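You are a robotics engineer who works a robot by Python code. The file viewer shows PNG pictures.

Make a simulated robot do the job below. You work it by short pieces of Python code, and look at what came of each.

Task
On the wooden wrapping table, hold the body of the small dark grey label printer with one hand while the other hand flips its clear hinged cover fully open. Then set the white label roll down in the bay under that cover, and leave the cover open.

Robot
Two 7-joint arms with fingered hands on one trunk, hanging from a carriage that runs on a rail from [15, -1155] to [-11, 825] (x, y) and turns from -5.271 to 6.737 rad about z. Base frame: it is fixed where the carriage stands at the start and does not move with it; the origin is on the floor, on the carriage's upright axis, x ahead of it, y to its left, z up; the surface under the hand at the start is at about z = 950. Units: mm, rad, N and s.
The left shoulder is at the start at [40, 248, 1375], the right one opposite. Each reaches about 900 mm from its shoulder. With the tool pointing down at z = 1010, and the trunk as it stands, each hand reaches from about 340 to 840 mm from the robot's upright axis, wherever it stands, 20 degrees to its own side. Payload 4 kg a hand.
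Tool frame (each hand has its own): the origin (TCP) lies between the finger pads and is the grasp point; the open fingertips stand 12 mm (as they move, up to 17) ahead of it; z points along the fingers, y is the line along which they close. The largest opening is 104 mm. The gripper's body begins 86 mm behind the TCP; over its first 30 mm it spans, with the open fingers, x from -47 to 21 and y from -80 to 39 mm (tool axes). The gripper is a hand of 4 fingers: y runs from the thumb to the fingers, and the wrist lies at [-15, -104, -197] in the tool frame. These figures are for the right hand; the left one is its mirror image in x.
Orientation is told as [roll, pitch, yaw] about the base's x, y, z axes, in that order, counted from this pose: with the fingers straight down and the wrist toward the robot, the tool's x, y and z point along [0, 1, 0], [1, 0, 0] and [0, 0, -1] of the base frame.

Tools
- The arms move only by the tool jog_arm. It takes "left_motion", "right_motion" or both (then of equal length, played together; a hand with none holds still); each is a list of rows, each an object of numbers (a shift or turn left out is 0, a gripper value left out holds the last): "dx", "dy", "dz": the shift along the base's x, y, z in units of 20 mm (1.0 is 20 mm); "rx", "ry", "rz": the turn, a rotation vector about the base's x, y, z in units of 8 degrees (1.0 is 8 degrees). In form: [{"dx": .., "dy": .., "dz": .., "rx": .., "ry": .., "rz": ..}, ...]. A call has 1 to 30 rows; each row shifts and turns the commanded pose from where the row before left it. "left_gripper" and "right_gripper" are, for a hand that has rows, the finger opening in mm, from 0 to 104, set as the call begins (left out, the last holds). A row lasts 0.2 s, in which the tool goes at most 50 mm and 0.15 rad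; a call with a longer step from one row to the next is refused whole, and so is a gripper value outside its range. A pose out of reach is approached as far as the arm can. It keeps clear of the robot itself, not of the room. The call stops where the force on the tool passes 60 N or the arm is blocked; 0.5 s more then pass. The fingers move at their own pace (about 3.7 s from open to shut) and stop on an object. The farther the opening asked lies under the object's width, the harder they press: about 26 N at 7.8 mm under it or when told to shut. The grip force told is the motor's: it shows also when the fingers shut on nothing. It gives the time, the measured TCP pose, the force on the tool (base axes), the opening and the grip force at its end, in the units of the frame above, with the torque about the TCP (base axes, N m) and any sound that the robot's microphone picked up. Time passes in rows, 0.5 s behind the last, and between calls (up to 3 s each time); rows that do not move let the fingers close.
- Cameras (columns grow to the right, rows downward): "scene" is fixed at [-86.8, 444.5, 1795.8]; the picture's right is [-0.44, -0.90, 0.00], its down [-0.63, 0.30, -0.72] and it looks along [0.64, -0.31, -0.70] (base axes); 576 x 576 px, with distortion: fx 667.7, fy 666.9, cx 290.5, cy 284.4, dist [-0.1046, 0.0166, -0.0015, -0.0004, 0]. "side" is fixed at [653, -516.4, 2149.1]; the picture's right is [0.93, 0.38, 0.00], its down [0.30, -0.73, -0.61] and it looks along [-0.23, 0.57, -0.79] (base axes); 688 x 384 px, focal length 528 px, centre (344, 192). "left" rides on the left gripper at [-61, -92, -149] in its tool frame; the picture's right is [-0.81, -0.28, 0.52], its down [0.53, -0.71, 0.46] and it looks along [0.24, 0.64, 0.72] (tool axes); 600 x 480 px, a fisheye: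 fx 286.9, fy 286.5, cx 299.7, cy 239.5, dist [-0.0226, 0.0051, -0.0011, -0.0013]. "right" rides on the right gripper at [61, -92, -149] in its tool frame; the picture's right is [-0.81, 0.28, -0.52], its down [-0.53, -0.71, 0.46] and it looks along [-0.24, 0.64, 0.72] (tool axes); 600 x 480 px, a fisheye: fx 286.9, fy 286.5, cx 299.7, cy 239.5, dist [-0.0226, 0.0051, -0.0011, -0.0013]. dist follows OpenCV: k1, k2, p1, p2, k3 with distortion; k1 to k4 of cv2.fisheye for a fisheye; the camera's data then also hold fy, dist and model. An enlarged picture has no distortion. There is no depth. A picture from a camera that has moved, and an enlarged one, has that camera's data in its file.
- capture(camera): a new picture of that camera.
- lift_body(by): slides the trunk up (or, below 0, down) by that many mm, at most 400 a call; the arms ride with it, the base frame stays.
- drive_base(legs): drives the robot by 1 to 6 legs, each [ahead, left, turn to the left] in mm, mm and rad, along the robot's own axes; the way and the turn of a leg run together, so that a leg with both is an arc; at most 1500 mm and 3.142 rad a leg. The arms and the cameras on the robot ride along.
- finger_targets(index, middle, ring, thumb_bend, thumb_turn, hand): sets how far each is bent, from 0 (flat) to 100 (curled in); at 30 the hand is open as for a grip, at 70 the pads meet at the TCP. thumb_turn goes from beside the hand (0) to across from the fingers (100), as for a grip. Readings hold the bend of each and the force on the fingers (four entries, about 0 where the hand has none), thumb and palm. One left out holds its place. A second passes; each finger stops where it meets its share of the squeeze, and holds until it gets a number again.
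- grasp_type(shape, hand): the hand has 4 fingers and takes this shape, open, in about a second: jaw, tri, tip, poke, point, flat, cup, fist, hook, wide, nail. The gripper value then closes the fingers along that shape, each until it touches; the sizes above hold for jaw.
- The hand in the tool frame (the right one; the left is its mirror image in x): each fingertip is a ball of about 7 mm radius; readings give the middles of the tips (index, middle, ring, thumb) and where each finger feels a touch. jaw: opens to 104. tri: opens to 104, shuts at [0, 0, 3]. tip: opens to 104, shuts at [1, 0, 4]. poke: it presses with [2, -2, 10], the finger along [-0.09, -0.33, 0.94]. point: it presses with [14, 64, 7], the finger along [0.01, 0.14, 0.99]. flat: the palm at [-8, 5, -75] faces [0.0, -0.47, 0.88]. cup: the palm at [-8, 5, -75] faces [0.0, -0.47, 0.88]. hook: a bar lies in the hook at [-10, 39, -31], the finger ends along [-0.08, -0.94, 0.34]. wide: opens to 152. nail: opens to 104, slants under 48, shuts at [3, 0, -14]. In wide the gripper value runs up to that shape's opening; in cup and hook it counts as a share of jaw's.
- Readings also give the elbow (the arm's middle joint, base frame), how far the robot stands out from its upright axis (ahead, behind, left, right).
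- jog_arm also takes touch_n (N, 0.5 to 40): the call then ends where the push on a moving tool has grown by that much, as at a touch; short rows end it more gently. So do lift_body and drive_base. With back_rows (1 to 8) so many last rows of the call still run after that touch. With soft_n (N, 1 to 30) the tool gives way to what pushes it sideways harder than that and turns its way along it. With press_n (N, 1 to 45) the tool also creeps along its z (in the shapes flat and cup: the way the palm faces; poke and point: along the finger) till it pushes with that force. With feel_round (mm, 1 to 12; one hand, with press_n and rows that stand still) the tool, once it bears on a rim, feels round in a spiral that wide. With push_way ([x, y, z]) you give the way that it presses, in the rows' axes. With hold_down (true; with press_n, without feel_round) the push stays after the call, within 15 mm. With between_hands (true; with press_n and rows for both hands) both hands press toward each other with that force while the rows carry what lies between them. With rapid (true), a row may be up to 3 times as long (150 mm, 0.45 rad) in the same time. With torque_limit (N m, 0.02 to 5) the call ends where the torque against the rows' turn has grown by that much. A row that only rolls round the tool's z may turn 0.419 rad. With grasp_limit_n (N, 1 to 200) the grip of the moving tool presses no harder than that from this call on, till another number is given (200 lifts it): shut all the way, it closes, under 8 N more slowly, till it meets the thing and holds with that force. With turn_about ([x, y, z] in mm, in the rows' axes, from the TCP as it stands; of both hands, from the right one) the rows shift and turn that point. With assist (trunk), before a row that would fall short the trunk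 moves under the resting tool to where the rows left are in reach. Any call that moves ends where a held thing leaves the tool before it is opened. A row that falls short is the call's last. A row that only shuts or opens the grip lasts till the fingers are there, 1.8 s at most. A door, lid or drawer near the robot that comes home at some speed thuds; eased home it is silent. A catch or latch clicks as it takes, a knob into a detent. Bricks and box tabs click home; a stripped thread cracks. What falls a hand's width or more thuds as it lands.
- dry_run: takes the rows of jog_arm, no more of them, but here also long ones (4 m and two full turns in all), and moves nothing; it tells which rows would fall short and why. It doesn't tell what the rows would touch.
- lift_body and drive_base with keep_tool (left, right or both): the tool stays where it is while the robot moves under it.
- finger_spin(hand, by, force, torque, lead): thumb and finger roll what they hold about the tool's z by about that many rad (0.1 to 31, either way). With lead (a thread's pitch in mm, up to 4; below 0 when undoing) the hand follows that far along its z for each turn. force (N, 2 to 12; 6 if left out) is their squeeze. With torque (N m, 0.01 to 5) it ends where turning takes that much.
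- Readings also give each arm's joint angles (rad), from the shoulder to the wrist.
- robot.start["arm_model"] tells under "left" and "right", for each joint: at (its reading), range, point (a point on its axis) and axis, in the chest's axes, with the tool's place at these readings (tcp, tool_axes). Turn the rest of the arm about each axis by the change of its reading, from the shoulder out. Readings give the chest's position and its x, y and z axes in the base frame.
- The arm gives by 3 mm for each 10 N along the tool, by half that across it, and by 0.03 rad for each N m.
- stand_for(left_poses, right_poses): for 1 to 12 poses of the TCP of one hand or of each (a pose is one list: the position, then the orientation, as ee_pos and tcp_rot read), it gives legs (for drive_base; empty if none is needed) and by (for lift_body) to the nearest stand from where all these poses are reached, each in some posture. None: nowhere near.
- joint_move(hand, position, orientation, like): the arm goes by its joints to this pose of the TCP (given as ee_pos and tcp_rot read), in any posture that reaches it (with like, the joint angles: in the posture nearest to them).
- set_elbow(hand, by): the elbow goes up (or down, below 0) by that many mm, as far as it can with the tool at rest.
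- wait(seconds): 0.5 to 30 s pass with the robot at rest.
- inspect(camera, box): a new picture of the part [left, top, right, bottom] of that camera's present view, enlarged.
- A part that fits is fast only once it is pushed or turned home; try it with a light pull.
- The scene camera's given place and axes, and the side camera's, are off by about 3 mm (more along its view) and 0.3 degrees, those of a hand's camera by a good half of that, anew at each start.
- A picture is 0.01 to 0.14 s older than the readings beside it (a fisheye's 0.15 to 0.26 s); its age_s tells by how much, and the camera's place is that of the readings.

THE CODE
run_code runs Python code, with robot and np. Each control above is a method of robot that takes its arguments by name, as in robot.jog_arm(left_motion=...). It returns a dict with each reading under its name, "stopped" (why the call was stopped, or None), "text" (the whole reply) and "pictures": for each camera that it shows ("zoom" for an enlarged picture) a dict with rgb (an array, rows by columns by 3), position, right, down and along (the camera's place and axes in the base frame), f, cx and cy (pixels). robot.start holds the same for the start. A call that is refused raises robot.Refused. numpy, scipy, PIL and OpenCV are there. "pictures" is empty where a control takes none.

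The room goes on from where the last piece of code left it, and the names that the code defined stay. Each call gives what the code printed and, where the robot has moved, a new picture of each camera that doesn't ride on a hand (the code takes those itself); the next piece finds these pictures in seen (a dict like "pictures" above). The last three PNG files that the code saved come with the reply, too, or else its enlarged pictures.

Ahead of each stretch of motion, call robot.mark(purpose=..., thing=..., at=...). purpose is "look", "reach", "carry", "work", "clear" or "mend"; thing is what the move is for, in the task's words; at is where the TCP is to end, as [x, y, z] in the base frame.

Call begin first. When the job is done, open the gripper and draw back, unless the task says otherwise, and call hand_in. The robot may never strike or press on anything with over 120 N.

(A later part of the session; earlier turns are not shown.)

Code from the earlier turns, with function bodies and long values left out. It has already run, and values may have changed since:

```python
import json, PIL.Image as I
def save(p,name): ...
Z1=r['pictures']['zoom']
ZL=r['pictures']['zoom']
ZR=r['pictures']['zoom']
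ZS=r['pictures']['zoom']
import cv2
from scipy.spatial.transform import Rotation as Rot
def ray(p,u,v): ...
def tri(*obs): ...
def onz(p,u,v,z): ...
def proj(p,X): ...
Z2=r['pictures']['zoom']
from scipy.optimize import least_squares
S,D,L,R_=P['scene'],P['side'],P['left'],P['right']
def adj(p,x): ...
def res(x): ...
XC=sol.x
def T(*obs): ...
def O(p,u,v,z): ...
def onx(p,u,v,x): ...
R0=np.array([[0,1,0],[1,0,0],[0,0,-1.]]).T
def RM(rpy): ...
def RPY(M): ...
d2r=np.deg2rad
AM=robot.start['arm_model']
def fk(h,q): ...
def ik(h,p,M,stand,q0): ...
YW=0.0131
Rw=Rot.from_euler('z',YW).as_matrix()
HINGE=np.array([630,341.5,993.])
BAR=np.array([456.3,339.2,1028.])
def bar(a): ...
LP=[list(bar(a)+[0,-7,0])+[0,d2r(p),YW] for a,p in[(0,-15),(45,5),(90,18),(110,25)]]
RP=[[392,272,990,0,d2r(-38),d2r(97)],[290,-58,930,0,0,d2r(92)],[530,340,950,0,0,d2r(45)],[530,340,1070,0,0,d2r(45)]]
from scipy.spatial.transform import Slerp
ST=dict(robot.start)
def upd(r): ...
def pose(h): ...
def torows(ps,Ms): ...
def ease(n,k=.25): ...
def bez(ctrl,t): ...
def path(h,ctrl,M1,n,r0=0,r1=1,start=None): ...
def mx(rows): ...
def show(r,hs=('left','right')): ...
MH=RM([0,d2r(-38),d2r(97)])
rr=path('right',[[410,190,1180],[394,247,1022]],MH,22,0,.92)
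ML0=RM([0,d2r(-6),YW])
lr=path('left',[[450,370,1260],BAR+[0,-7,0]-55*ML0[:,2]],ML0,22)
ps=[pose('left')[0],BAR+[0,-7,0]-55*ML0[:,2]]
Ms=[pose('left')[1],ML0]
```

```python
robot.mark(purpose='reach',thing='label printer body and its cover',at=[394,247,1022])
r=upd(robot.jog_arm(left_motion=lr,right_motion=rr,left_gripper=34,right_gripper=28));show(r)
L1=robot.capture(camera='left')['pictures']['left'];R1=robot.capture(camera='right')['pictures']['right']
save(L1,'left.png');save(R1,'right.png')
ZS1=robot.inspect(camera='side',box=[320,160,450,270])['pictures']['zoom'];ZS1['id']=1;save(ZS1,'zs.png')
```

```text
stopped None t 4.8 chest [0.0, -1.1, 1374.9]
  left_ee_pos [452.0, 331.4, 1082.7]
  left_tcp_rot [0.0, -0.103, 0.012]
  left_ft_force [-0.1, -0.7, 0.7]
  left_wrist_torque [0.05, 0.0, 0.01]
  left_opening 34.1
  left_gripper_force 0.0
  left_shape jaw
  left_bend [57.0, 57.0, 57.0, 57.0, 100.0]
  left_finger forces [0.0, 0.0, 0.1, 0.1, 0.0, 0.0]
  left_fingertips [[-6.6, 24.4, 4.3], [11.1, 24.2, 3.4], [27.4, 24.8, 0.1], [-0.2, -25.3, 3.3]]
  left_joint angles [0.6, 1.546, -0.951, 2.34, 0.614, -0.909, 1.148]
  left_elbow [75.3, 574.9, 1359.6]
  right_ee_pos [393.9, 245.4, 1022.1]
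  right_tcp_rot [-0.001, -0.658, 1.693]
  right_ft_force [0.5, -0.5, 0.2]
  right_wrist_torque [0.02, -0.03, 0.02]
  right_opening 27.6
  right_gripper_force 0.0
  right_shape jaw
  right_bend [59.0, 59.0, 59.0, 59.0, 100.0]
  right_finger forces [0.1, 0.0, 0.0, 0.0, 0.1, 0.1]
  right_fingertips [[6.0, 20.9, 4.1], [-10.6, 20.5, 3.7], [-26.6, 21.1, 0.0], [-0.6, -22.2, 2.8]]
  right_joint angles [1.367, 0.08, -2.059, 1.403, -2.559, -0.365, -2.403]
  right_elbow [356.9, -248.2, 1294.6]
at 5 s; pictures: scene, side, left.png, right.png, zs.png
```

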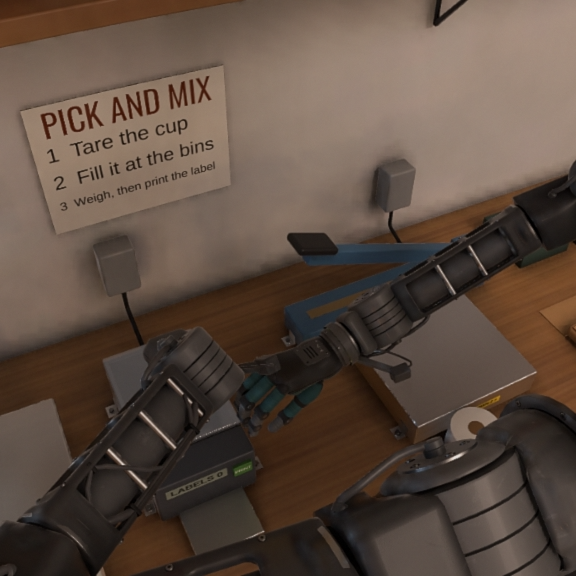

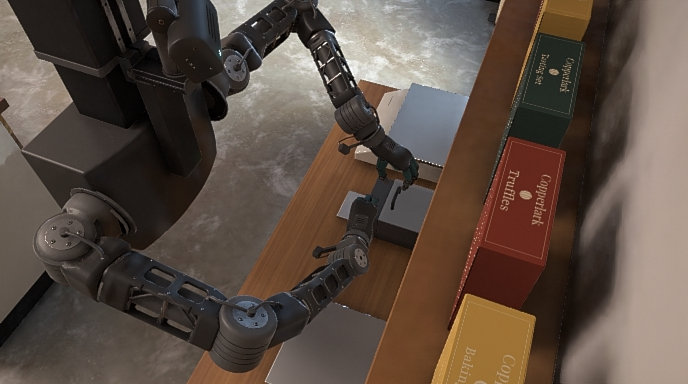

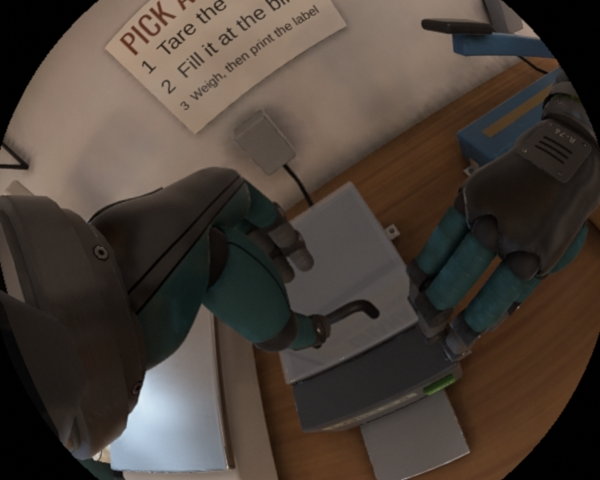

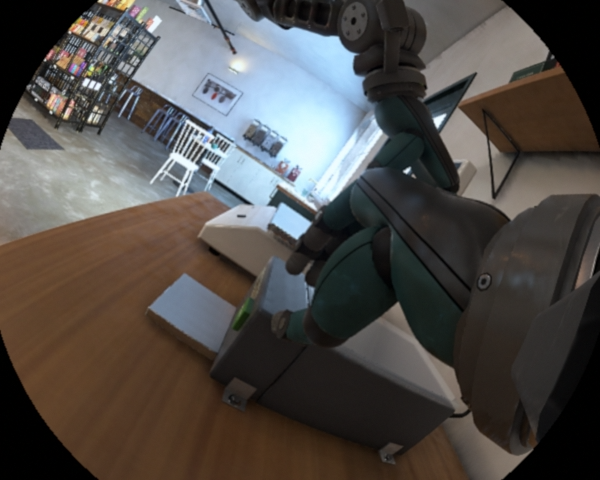

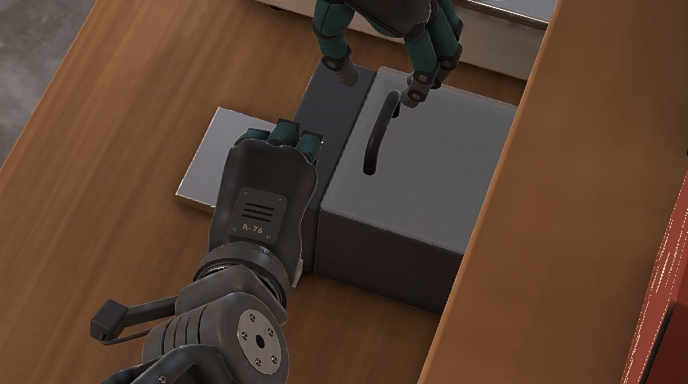

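```python
def zoom(c,box,name=None,pts=None):
    Z=robot.inspect(camera=c,box=box)['pictures']['zoom']
    if c in('scene','side'):
        Z['id']=['scene','side'].index(c);Z=adj(Z,XC)
    if name:
        im=np.ascontiguousarray(np.asarray(Z['rgb']).astype('uint8'))
        im=(255*(im/255.)**.7).astype('uint8')
        if pts is not None:
            for u,v in proj(Z,pts): cv2.circle(im,(int(round(u)),int(round(v))),3,(255,0,0),1)
        I.fromarray(im).save(name)
    return Z
KP=[[628.5,414.8,995],[631.9,267,995],[431.2,412.8,994],[433.4,265.1,994],[382,412,990],[384,264.5,990],[384,264.5,900],[632,267,900],list(BAR),[455.7,370,998],[456.4,309.7,998],[412.3,251.9,903.6],[302.3,387.2,909.4],[303.4,288.8,910]]
A1=zoom('left',[270,260,480,450],'a1.png',KP)
A2=zoom('right',[190,240,350,420],'a2.png',KP)
A3=zoom('right',[340,320,480,470],'a3.png',KP)
```

```text
at 5 s; pictures: a1.png, a2.png, a3.png
```

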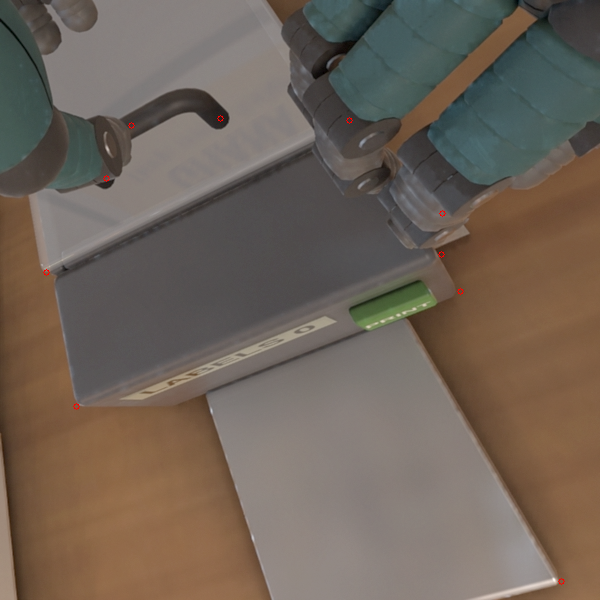

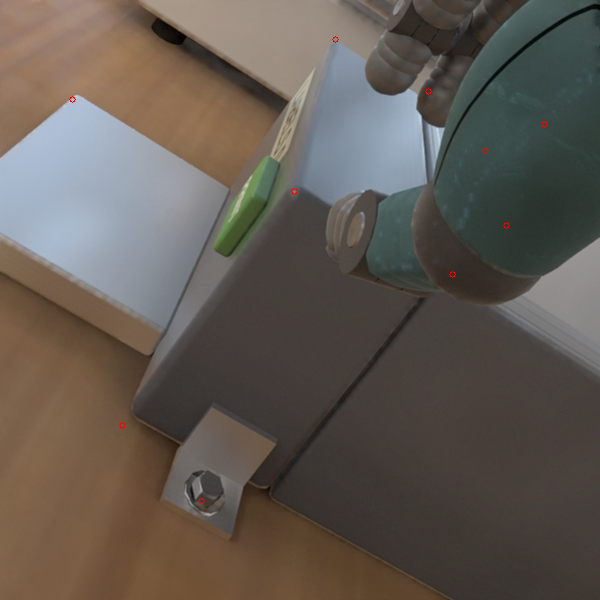

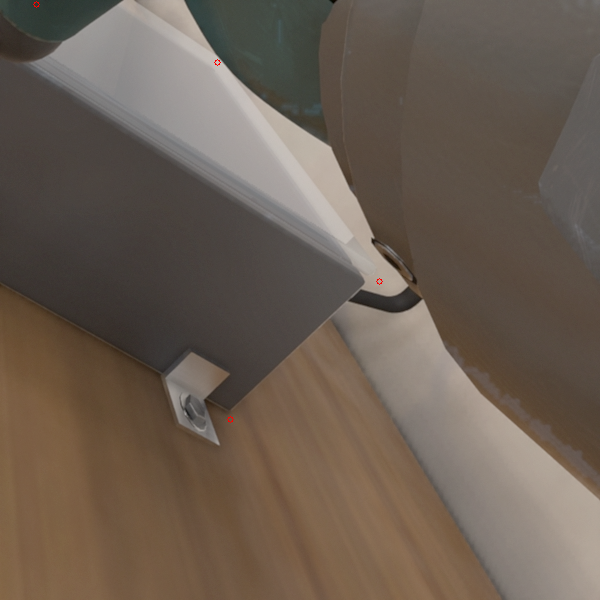

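```python
def ony(p,u,v,y):
    o,d=ray(p,u,v);return (o+d*(y-o[1])/d[1]).round(1)
print('bottom edge',[onz(A2,*q,901) for q in[(134,417),(272,499),(450,598)]],onz(A3,230,411,901))
print('bolt',tri((A2,206,488),(adj(ZS,XC),286,275),(adj(Z1,XC),420,331)))
print('FR corner',tri((A2,294,193),(A1,436,255),(adj(Z1,XC),414,304)))
print('rear top',ony(A3,364,284,268),ony(A3,351,238,268),ony(A3,30,66,267),ony(A2,600,378,266))
ZS1a=adj(ZS1,XC)
print('foot R',tri((A1,219,121),(ZS1a,369,171),(adj(Z2,XC),399,279)))
print('corner R',tri((A1,198,99),(ZS1a,372,152),(adj(Z2,XC),381,208)))
print('corner L',tri((ZS1a,394,96),(adj(Z2,XC),110,306),(adj(ZL,XC),173,262)))
# bar axis: best x,z for centre-line pixels
def f(v):
    out=[]
    for p,u,w in[(A1,150,115),(A1,175,102),(ZS1a,383,122),(adj(Z2,XC),240,247),(adj(ZL,XC),208,240)]:
        o,d=ray(p,u,w);a=Rw[:,1];n=np.cross(d,a);n/=np.linalg.norm(n);out.append(n@(np.array([v[0],339,v[1]])-o))
    return out
s=least_squares(f,[456,1028]);print(s.x,s.fun)
A4=zoom('side',[370,145,430,215],'a4.png')
```

```text
bottom edge [array([386., 268., 901.]), array([434.5, 267.1, 901. ]), array([500.8, 268.2, 901. ])] [633.1 270.  901. ]
bolt (array([411.8, 252.1, 905.6]), [1.6, 1.7, 1.8])
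FR corner (array([384.3, 265.2, 989.3]), [0.1, 0.6, 0.6])
rear top [629.3 268.  989.4] [ 608.2  268.  1003.6] [451.2 267.  991.6] [488.1 266.  991.4]
foot R (array([456.8, 310.1, 995.9]), [1.1, 0.6, 0.8])
corner R (array([ 457.5,  310.6, 1019.9]), [0.4, 0.6, 0.8])
corner L (array([ 456.7,  366.6, 1023.2]), [1.1, 0.6, 0.6])
[ 456.9559638  1026.82611018] [ 0.07382752  0.35668999  0.13090297  0.05240202 -0.5892898 ]
at 5 s; pictures: a4.png
```

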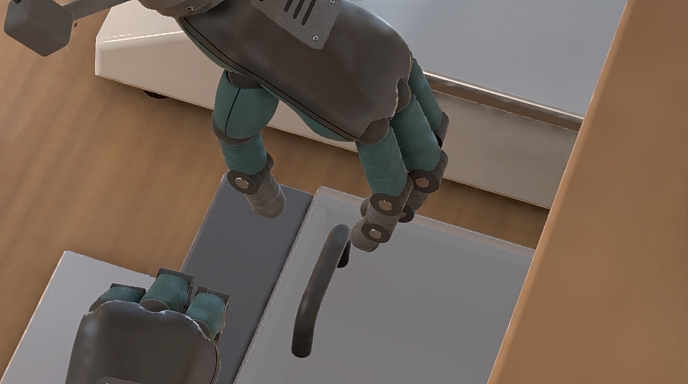

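```python
BAR=np.array([457,339.5,1026.7])
GL=BAR+[0,-7,0]+3*ML0[:,2]
rr=path('right',[[394.5,270.8,990.3]],MH,7)
lr=path('left',[GL],ML0,7)
robot.mark(purpose='reach',thing='label printer body and its cover',at=[394.5,270.8,990.3])
r=upd(robot.jog_arm(left_motion=lr,right_motion=rr));show(r)
if r['stopped'] is None:
    robot.mark(purpose='work',thing='label printer body (hold)',at=[394.5,274,987])
    r=upd(robot.jog_arm(right_motion=[{}]*5,press_n=9,push_way=[0,0.6,-0.8],hold_down=True));print(r['text'])
L1=robot.capture(camera='left')['pictures']['left'];R1=robot.capture(camera='right')['pictures']['right']
save(L1,'left.png');save(R1,'right.png')
A4=zoom('side',[340,150,440,240],'a4.png')
```

```text
stopped None t 6.6 chest [-0.2, -1.2, 1374.9]
  left_ee_pos [456.7, 331.8, 1022.5]
  left_tcp_rot [0.002, -0.103, 0.012]
  left_ft_force [0.0, 0.1, 0.0]
  left_wrist_torque [0.01, -0.02, 0.0]
  left_opening 34.1
  left_gripper_force 0.1
  left_shape jaw
  left_bend [57.0, 57.0, 57.0, 57.0, 100.0]
  left_finger forces [0.1, 0.0, 0.1, 0.1, 0.1, 0.0]
  left_fingertips [[-6.6, 24.4, 4.3], [11.1, 24.2, 3.4], [27.4, 24.8, 0.1], [-0.2, -25.3, 3.3]]
  left_joint angles [0.517, 1.452, -1.012, 2.241, 0.436, -0.852, 1.211]
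  left_elbow [83.6, 567.2, 1328.7]
  right_ee_pos [394.1, 272.3, 990.8]
  right_tcp_rot [0.004, -0.67, 1.691]
  right_ft_force [-0.3, 0.3, 0.5]
  right_wrist_torque [-0.01, 0.0, 0.03]
  right_opening 27.6
  right_gripper_force 0.0
  right_shape jaw
  right_bend [59.0, 59.0, 59.0, 59.0, 100.0]
  right_finger forces [0.0, 0.0, 0.1, 0.0, 0.0, 0.1]
  right_fingertips [[6.0, 20.9, 4.1], [-10.6, 20.5, 3.7], [-26.6, 21.1, 0.0], [-0.6, -22.2, 2.8]]
  right_joint angles [1.278, -0.019, -2.07, 1.237, -2.571, -0.415, -2.412]
  right_elbow [345.5, -216.6, 1268.1]
time: 8.1
left_ee_pos: [456.8, 331.5, 1023.6]
left_tcp_rot: [0.0, -0.103, 0.012]
left_ft_force: [-0.2, -0.4, -0.5]
left_mean force: [0.15, -0.09, 0.19]
left_wrist_torque: [-0.01, 0.01, 0.02]
left_opening: 34.1
left_gripper_force: 0.1
left_shape: jaw
left_bend: [57.0, 57.0, 57.0, 57.0, 100.0]
left_finger forces: [0.0, 0.1, 0.0, 0.0, 0.0, 0.0]
left_fingertips: [[-6.6, 24.4, 4.3], [11.1, 24.2, 3.4], [27.4, 24.8, 0.1], [-0.2, -25.3, 3.3]]
left_joint angles: [0.517, 1.452, -1.012, 2.241, 0.435, -0.852, 1.211]
left_elbow: [83.6, 567.2, 1328.7]
right_ee_pos: [394.8, 274.1, 986.7]
right_tcp_rot: [0.002, -0.671, 1.691]
right_ft_force: [0.2, -6.0, 8.0]
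right_mean force: [0.0, -3.83, 4.52]
right_still pressing with: 9
right_wrist_torque: [0.02, -0.03, -0.03]
right_opening: 28.5
right_gripper_force: 0.1
right_shape: jaw
right_bend: [59.0, 59.0, 59.0, 59.0, 100.0]
right_finger forces: [0.1, 4.2, 0.0, 0.0, 4.3, 0.1]
right_fingertips: [[6.0, 20.9, 4.1], [-10.6, 20.5, 3.7], [-26.6, 21.1, 0.0], [-0.1, -22.4, 3.3]]
right_touch: [-, [-13.0, 18.8, 12.0], -, [0.6, -18.7, 6.8]]
right_joint angles: [1.269, -0.035, -2.072, 1.213, -2.573, -0.424, -2.412]
right_elbow: [342.9, -210.2, 1265.8]
right joints allow a turn about the tool's z of: [1.047, -0.873]
trunk travel left (down, up): [-497.0, 266.0]
robot x, y, heading: [0.5, 1.2, 0.001]
stands out: [515.0, 94.0, 639.0, 314.0]
chest position: [1.0, -0.7, 1375.1]
chest axes: [[1.0, -0.0001, 0.0003], [0.0001, 1.0, -0.0006], [-0.0003, 0.0006, 1.0]]
at 8 s; pictures: scene, side, left.png, right.png, a4.png
```

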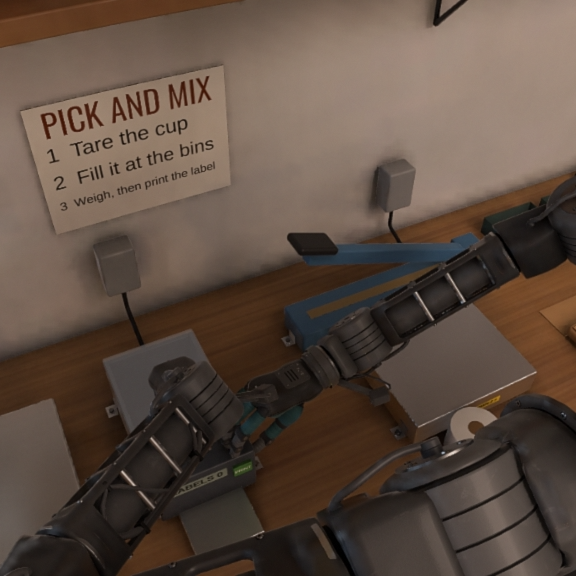

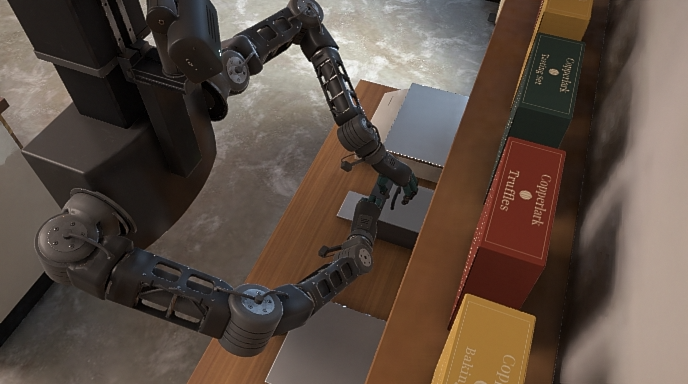

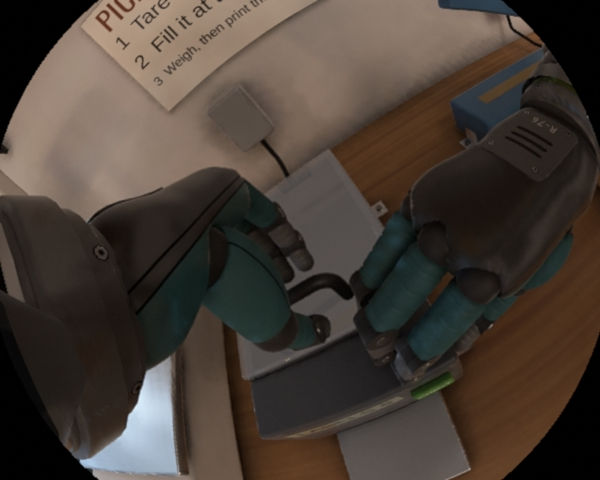

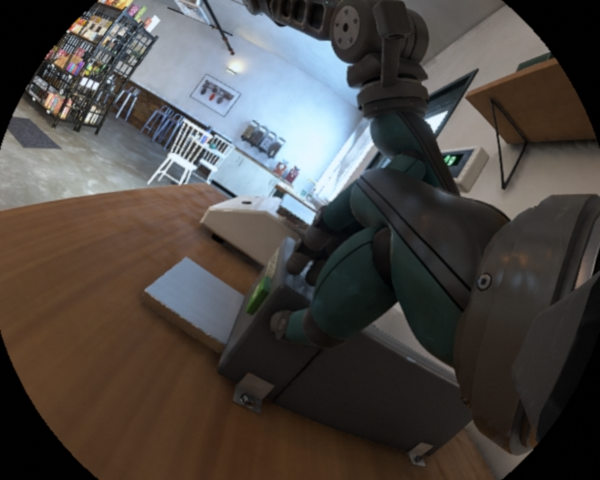

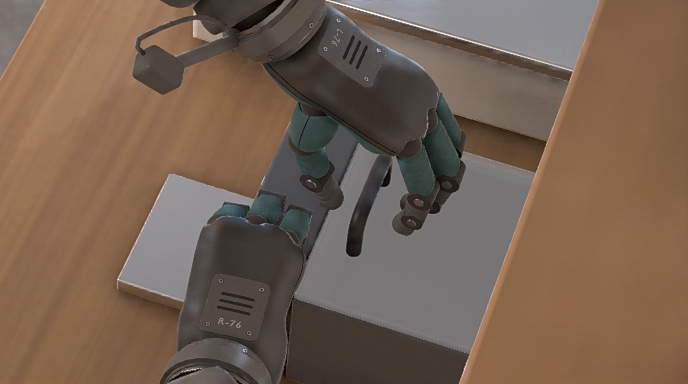

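```python
robot.mark(purpose='reach',thing='clear hinged cover (handle)',at=[float(x) for x in GL])
r=upd(robot.jog_arm(left_motion=[{}]*2,left_gripper=0,grasp_limit_n=12));print(r['text'])
A1=zoom('left',[230,210,400,380],'a1.png')
A4=zoom('side',[360,150,440,220],'a4.png')
```

```text
time: 10.0
left_ee_pos: [457.5, 331.3, 1022.7]
left_tcp_rot: [0.0, -0.103, 0.012]
left_ft_force: [2.9, 0.6, 0.2]
left_mean force: [1.0, 0.07, 0.14]
left_wrist_torque: [-0.03, -0.01, -0.03]
left_opening: 0.0
left_gripper_force: 12.0
left_shape: jaw
left_bend: [69.0, 71.0, 70.0, 68.0, 100.0]
left_finger forces: [8.2, 1.8, 1.9, 0.0, 10.2, 0.0]
left_fingertips: [[-7.2, 4.9, 5.4], [11.1, 4.9, 2.4], [27.2, 5.6, 1.8], [0.1, -9.8, 2.0]]
left_touch: [[-8.0, 2.8, -2.7], [11.7, 0.7, -1.2], [28.4, 1.4, -3.3], [-1.6, -5.9, -3.1]]
left_joint angles: [0.517, 1.45, -1.012, 2.239, 0.435, -0.85, 1.21]
left_elbow: [83.6, 567.2, 1328.7]
right_ee_pos: [394.9, 274.0, 986.6]
right_tcp_rot: [0.002, -0.671, 1.691]
right_ft_force: [-1.5, -6.2, 7.7]
right_mean force: [-0.49, -6.36, 6.83]
right_still pressing with: 9
right_wrist_torque: [0.05, -0.03, -0.05]
right_opening: 28.7
right_gripper_force: 0.0
right_shape: jaw
right_bend: [59.0, 59.0, 59.0, 59.0, 100.0]
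right_finger forces: [0.2, 4.9, 0.0, 0.0, 5.1, 0.1]
right_fingertips: [[6.0, 20.9, 4.1], [-10.6, 20.5, 3.7], [-26.6, 21.1, 0.0], [0.6, -22.1, 3.0]]
right_touch: [-, [-12.7, 19.7, 12.3], -, [0.2, -18.0, 6.9]]
right_joint angles: [1.269, -0.035, -2.072, 1.213, -2.573, -0.422, -2.412]
right_elbow: [343.6, -210.8, 1261.4]
left joints allow a turn about the tool's z of: [0.524, -2.094]
trunk travel left (down, up): [-497.0, 266.0]
robot x, y, heading: [0.5, 1.2, 0.001]
stands out: [502.0, 94.0, 639.0, 315.0]
chest position: [1.2, -0.7, 1375.1]
chest axes: [[1.0, 0.0, 0.0004], [0.0, 1.0, -0.0007], [-0.0004, 0.0007, 1.0]]
at 10 s; pictures: scene, side, a1.png, a4.png
```

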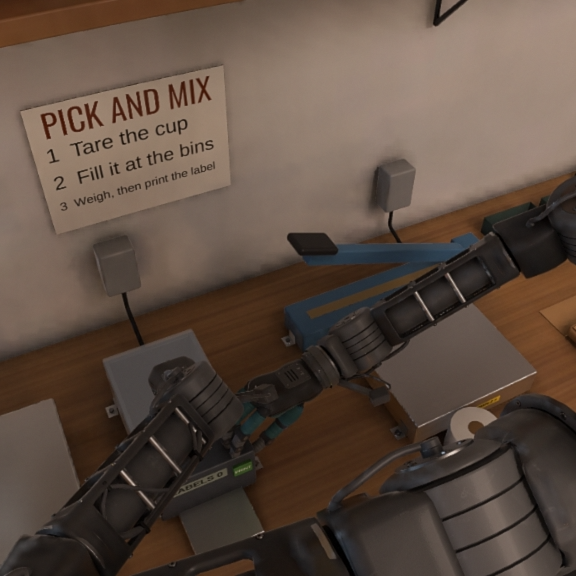

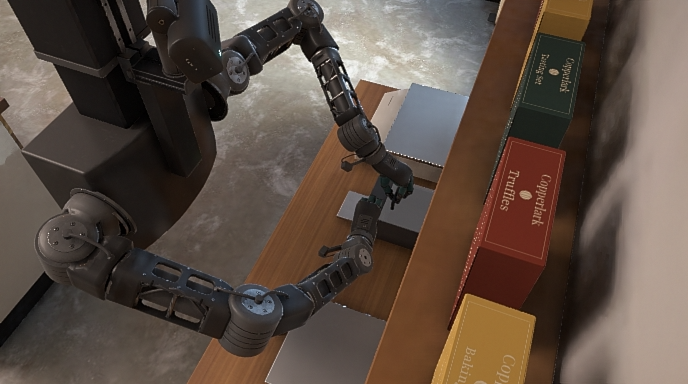

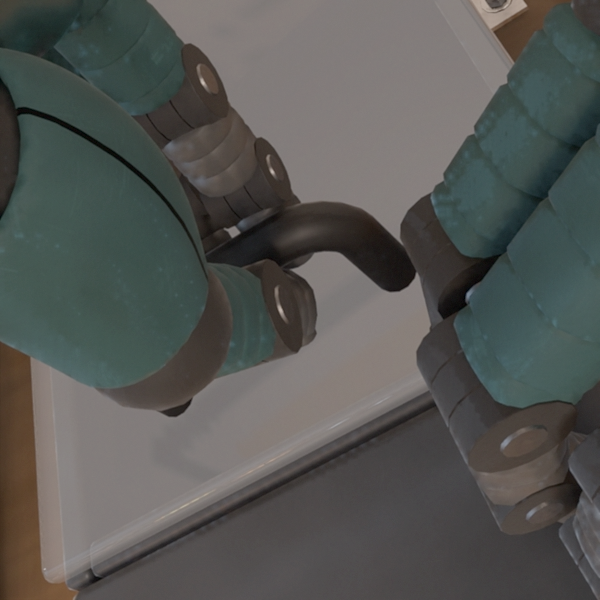

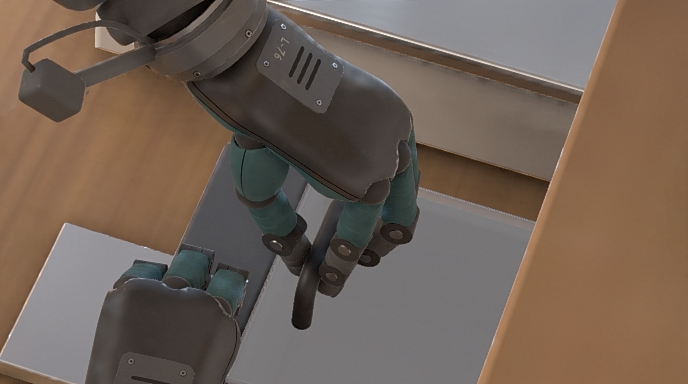

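```python
HINGE=np.array([630.5,341.8,992.])
p0,M0=pose('left');BT=M0.T@(BAR-p0);print(BT)
def pit(a): return np.interp(a,[0,45,90,110],[-6,8,19,22])
def arc(a0,a1,n,k=.2):
    p,M=pose('left');ps=[p];Ms=[M]
    for e in ease(n,k)[1:]:
        a=a0+(a1-a0)*e;Mi=RM([0,d2r(pit(a)),YW]);ps.append(bar(a)-Mi@BT);Ms.append(Mi)
    return torows(ps,Ms),[float(x) for x in ps[-1]]
lr,at=arc(0,45,14);print(mx(lr),at)
robot.mark(purpose='work',thing='clear hinged cover',at=at)
r=upd(robot.jog_arm(left_motion=lr,soft_n=6));print(r['text'])
L1=robot.capture(camera='left')['pictures']['left'];R1=robot.capture(camera='right')['pictures']['right']
save(L1,'left.png');save(R1,'right.png')
A1=zoom('left',[230,210,400,380],'a1.png')
```

```text
[ 8.20540946  0.01183377 -4.02008899]
(np.float64(12.4), np.float64(0.022)) [531.8879070487272, 332.2749741258755, 1135.251090873883]
time: 13.3
left_ee_pos: [531.1, 332.3, 1136.5]
left_tcp_rot: [0.001, 0.133, 0.016]
left_ft_force: [-0.9, -1.1, -1.1]
left_wrist_torque: [-0.02, 0.01, -0.01]
left_opening: 0.0
left_gripper_force: 11.9
left_shape: jaw
left_bend: [70.0, 72.0, 71.0, 68.0, 100.0]
left_finger forces: [8.5, 1.0, 1.3, 0.1, 9.3, 0.1]
left_fingertips: [[-5.6, 3.6, 4.2], [11.6, 2.6, 1.5], [26.8, 5.1, -0.2], [-0.1, -8.7, 2.5]]
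left_touch: [[-6.4, 1.0, -6.1], [11.4, 1.5, -4.7], [26.3, 1.5, -5.1], [0.1, -5.7, -5.0]]
left_joint angles: [0.871, 1.185, -0.841, 1.969, 1.04, -1.328, 0.705]
left_elbow: [164.6, 539.7, 1298.4]
right_ee_pos: [394.8, 274.3, 987.1]
right_tcp_rot: [0.002, -0.671, 1.691]
right_ft_force: [0.5, -6.5, 5.8]
right_still pressing with: 9
right_wrist_torque: [0.04, -0.07, 0.0]
right_opening: 26.1
right_gripper_force: 0.1
right_shape: jaw
right_bend: [59.0, 59.0, 59.0, 60.0, 100.0]
right_finger forces: [0.1, 5.8, 0.1, 0.0, 6.4, 0.1]
right_fingertips: [[6.0, 20.9, 4.1], [-11.3, 21.4, 4.0], [-26.6, 21.1, 0.0], [0.6, -22.1, 3.0]]
right_touch: [-, [-12.4, 20.1, 12.1], -, [-0.9, -17.6, 6.9]]
right_joint angles: [1.269, -0.033, -2.072, 1.215, -2.573, -0.424, -2.414]
right_elbow: [342.3, -209.5, 1266.3]
left joints allow a turn about the tool's z of: [3.316, -2.618]
trunk travel left (down, up): [-497.0, 266.0]
robot x, y, heading: [0.5, 1.2, 0.001]
stands out: [584.0, 94.0, 618.0, 315.0]
chest position: [0.9, -0.8, 1375.1]
chest axes: [[1.0, 0.0, 0.0001], [0.0, 1.0, -0.0008], [-0.0001, 0.0008, 1.0]]
at 13 s; pictures: scene, side, left.png, right.png, a1.png
```

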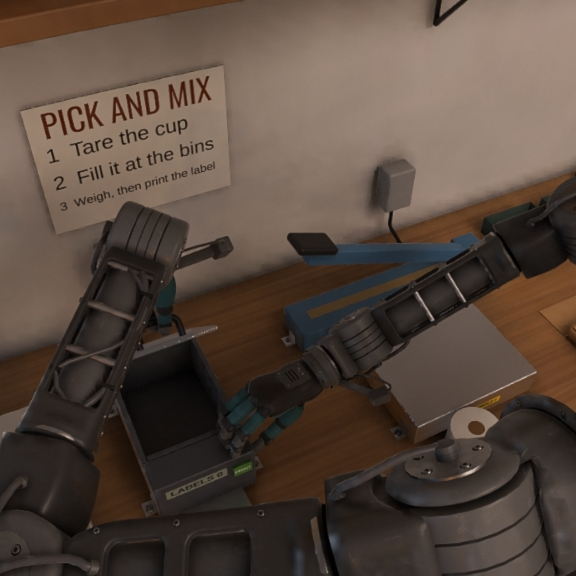

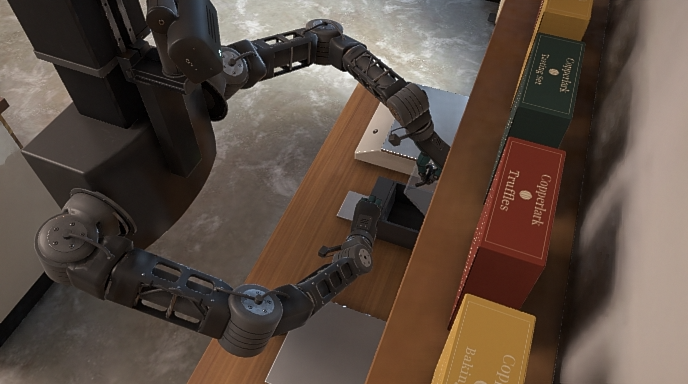

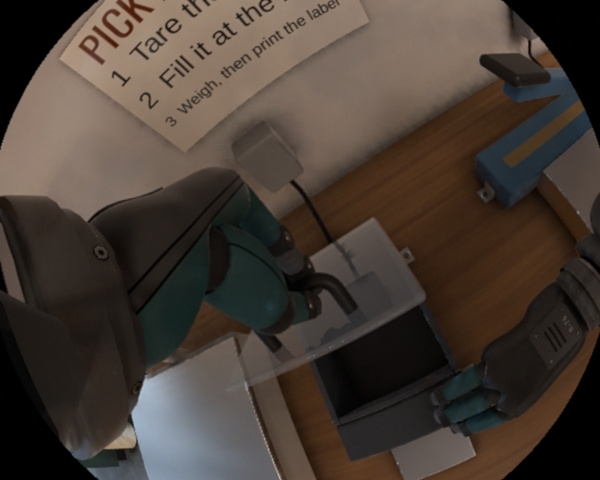

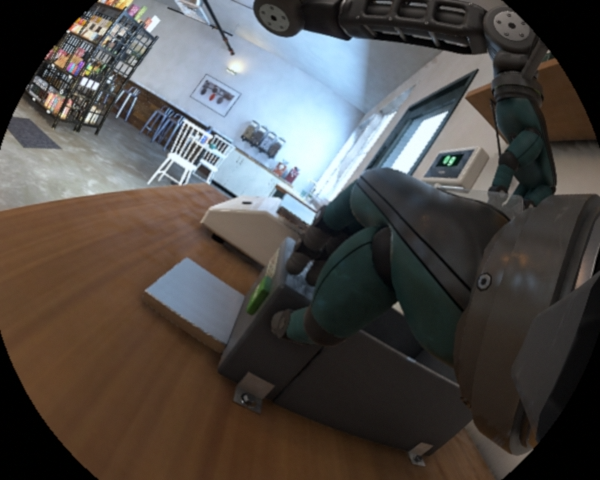

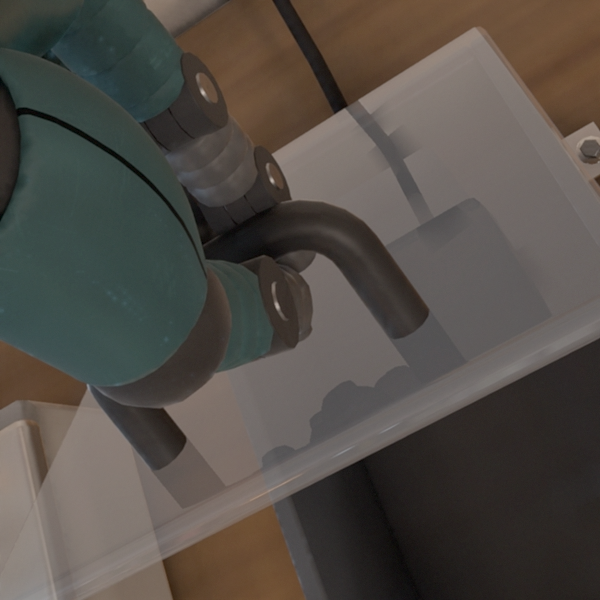

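```python
B1=zoom('scene',[90,310,270,490],'b1.png')
lr,at=arc(45,90,12);print(mx(lr),at)
robot.mark(purpose='work',thing='clear hinged cover',at=at)
r=upd(robot.jog_arm(left_motion=lr,soft_n=6));print(r['text'])
L1=robot.capture(camera='left')['pictures']['left'];R1=robot.capture(camera='right')['pictures']['right']
save(L1,'left.png');save(R1,'right.png')
A1=zoom('left',[200,180,400,380],'a1.png')
```

```text
(np.float64(14.3), np.float64(0.02)) [663.9849755816012, 334.00554471919526, 1161.718026063283]
time: 16.2
left_ee_pos: [665.8, 334.0, 1161.1]
left_tcp_rot: [0.0, 0.334, 0.017]
left_ft_force: [-1.1, -1.4, 1.1]
left_wrist_torque: [-0.05, 0.03, 0.03]
left_opening: 0.0
left_gripper_force: 12.3
left_shape: jaw
left_bend: [70.0, 72.0, 71.0, 68.0, 100.0]
left_finger forces: [9.1, 0.1, 0.5, 0.1, 8.5, 0.0]
left_fingertips: [[-5.3, 3.2, 4.1], [12.0, 2.3, 0.3], [26.8, 3.2, -0.1], [0.1, -6.9, 1.6]]
left_touch: [[-5.0, 1.0, -5.1], -, [26.6, 2.8, -7.3], [-0.1, -5.8, -7.0]]
left_joint angles: [1.22, 0.681, -0.909, 1.162, 1.03, -1.546, 0.335]
left_elbow: [298.1, 435.4, 1298.8]
right_ee_pos: [396.8, 274.3, 987.1]
right_tcp_rot: [0.001, -0.674, 1.692]
right_ft_force: [0.5, -5.8, 7.1]
right_still pressing with: 9
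right_wrist_torque: [0.1, -0.01, -0.02]
right_opening: 27.8
right_gripper_force: 2.5
right_shape: jaw
right_bend: [61.0, 59.0, 63.0, 58.0, 100.0]
right_finger forces: [2.9, 2.7, 1.4, 0.0, 4.7, 0.1]
right_fingertips: [[5.7, 18.4, 3.8], [-11.0, 21.7, 4.1], [-28.5, 15.9, 0.6], [0.0, -22.9, 2.8]]
right_touch: [[7.9, 17.6, 10.5], [-12.9, 18.9, 12.7], [-31.2, 14.6, 8.0], [0.4, -18.2, 6.2]]
right_joint angles: [1.267, -0.035, -2.07, 1.21, -2.573, -0.428, -2.414]
right_elbow: [345.2, -209.5, 1265.7]
left joints allow a turn about the tool's z of: [1.047, -1.571]
trunk travel left (down, up): [-497.0, 266.0]
robot x, y, heading: [0.5, 1.2, 0.001]
stands out: [733.0, 94.0, 512.0, 315.0]
chest position: [0.9, -0.7, 1375.1]
chest axes: [[1.0, 0.0001, 0.0001], [-0.0001, 1.0, -0.0007], [-0.0001, 0.0007, 1.0]]
at 16 s; pictures: scene, side, left.png, right.png, a1.png
```

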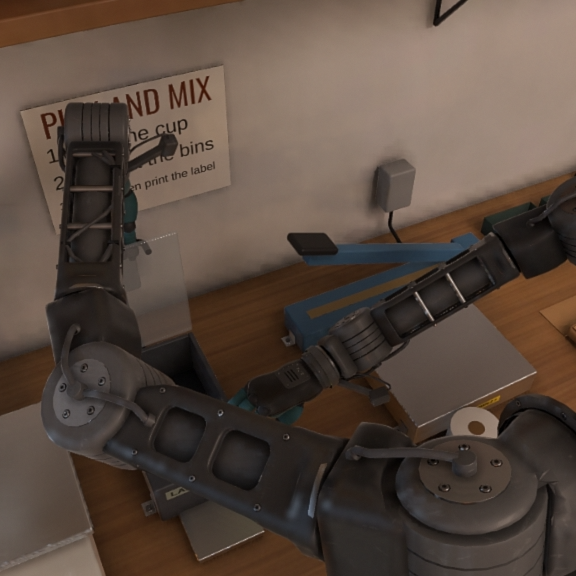

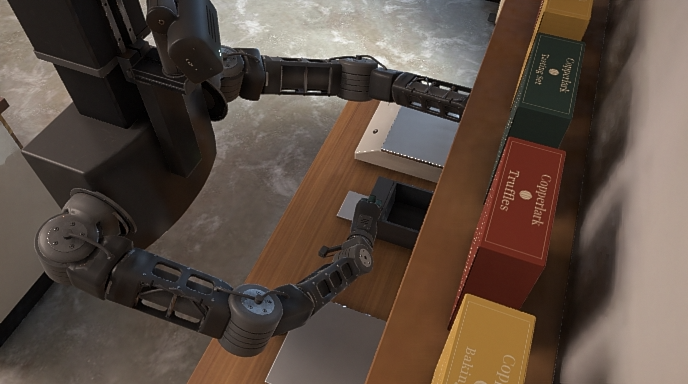

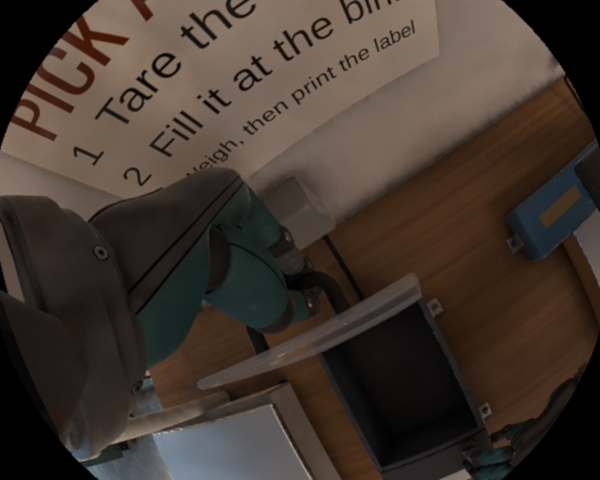

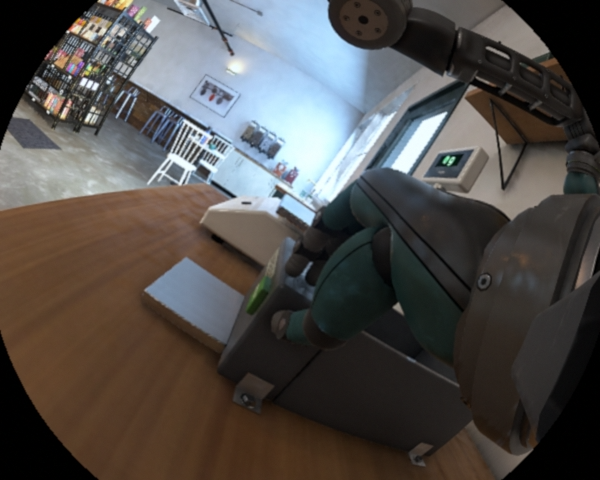

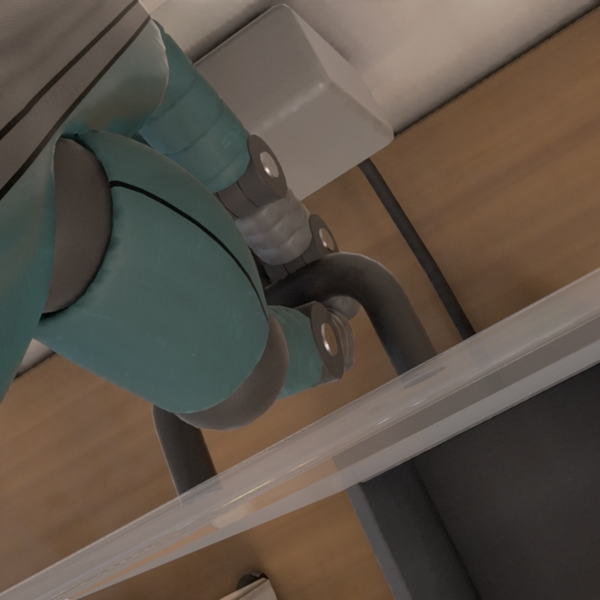

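```python
print('wall',onz(A1,395,133,900),onz(A1,598,2,900),O(S,200,293,900),tri((L1,438,56),(adj(S,XC),230,184)))
for a in (100,105,108,110):
    Mi=RM([0,d2r(pit(a)),YW]);print(a,(bar(a)-Mi@BT+Mi@[0,41,-68]).round())
lr,at=arc(90,106,12,k=.1);print(mx(lr),at)
print(robot.dry_run(left_motion=lr)['text'])
```

```text
wall [792.4 327.4 900. ] [794.6 189.8 900. ] [796.8 199.9 900. ] (array([ 796.8,  124.7, 1128.1]), [1.8, 1.8])
100 [ 756.  335. 1202.]
105 [ 770.  335. 1195.]
108 [ 779.  336. 1191.]
110 [ 785.  336. 1187.]
(np.float64(4.5), np.float64(0.004)) [710.3062110609072, 334.61238761780794, 1145.4903303557248]
every row is in reach
left fingertips at the last pose, as now bent (base frame): [[710.0, 330.0, 1141.0], [710.0, 347.0, 1144.0], [712.0, 363.0, 1144.0], [702.0, 336.0, 1146.0]]
at 16 s; pictures: scene, side
```

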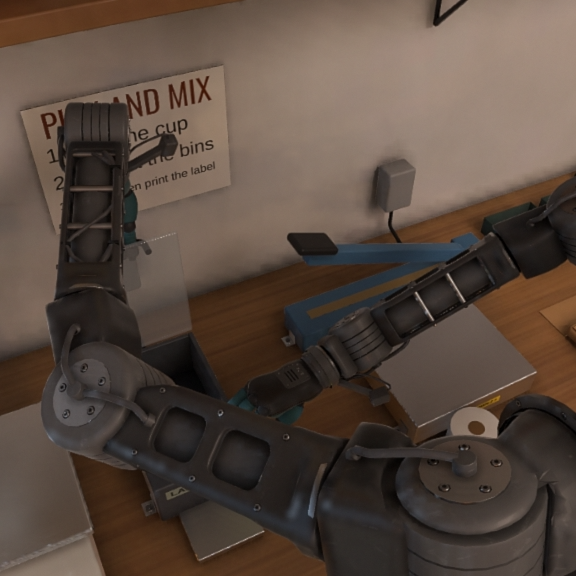

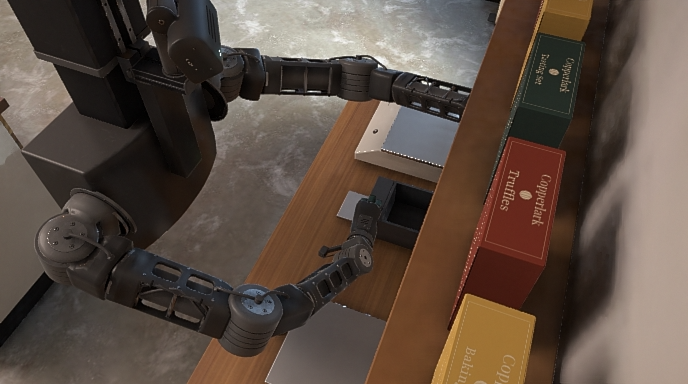

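```python
lr,at=arc(90,108,14,k=.1)
robot.mark(purpose='work',thing='clear hinged cover',at=at)
r=upd(robot.jog_arm(left_motion=lr,touch_n=3.5));print(r['text'])
def ang():
    p,M=pose('left');v=Rw.T@(p+M@BT-HINGE);v0=Rw.T@(BAR-HINGE)
    return np.rad2deg(np.arctan2(v[2],-v[0])-np.arctan2(v0[2],-v0[0])),np.hypot(v[0],v[2])
print(ang())
L1=robot.capture(camera='left')['pictures']['left']
save(L1,'left.png')
A1=zoom('left',[200,180,400,380],'a1.png')
A2=zoom('scene',[80,160,240,360],'a2.png')
```

```text
time: 18.4
left_ee_pos: [687.5, 332.4, 1154.6]
left_tcp_rot: [-0.001, 0.359, 0.011]
left_ft_force: [-1.1, 0.2, -1.8]
left_wrist_torque: [0.01, 0.0, 0.01]
left_opening: 0.0
left_gripper_force: 12.3
left_shape: jaw
left_bend: [71.0, 72.0, 71.0, 68.0, 100.0]
left_finger forces: [8.4, 0.1, 0.5, 0.0, 9.7, 0.1]
left_fingertips: [[-5.4, 2.0, 3.9], [11.5, 1.4, 1.8], [26.8, 3.2, -0.1], [1.3, -7.2, 2.7]]
left_touch: [[-3.7, 0.9, -3.7], -, [27.0, 2.0, -6.9], [0.7, -5.3, -5.3]]
left_joint angles: [1.272, 0.585, -0.922, 0.97, 1.012, -1.525, 0.251]
left_elbow: [314.4, 407.8, 1308.2]
right_ee_pos: [396.9, 274.5, 986.9]
right_tcp_rot: [-0.001, -0.674, 1.692]
right_ft_force: [0.1, -6.2, 7.0]
right_still pressing with: 9
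right_wrist_torque: [0.05, -0.09, 0.01]
right_opening: 29.9
right_gripper_force: 4.9
right_shape: jaw
right_bend: [61.0, 59.0, 63.0, 58.0, 100.0]
right_finger forces: [2.8, 1.6, 3.1, 0.0, 5.8, 0.0]
right_fingertips: [[6.4, 18.7, 3.0], [-10.7, 21.9, 4.0], [-28.5, 15.9, 0.6], [0.0, -22.9, 2.8]]
right_touch: [[8.7, 18.1, 10.6], [-12.6, 20.5, 11.5], [-31.2, 15.0, 8.0], [0.4, -17.5, 6.1]]
right_joint angles: [1.267, -0.035, -2.07, 1.211, -2.573, -0.424, -2.414]
right_elbow: [345.2, -209.5, 1265.7]
left joints allow a turn about the tool's z of: [0.698, -1.222]
trunk travel left (down, up): [-497.0, 266.0]
robot x, y, heading: [0.5, 1.2, 0.001]
stands out: [757.0, 94.0, 485.0, 314.0]
chest position: [0.8, -0.6, 1375.1]
chest axes: [[1.0, -0.0001, 0.0], [0.0001, 1.0, -0.0006], [0.0, 0.0006, 1.0]]
stopped in row 9 (left hand): the force on the tool changed by as much as was asked; the commanded pose now lies on the row's line, as far along as the tool got
(np.float64(98.00765848775913), np.float64(176.27537983998053))
at 18 s; pictures: scene, side, left.png, a1.png, a2.png
```

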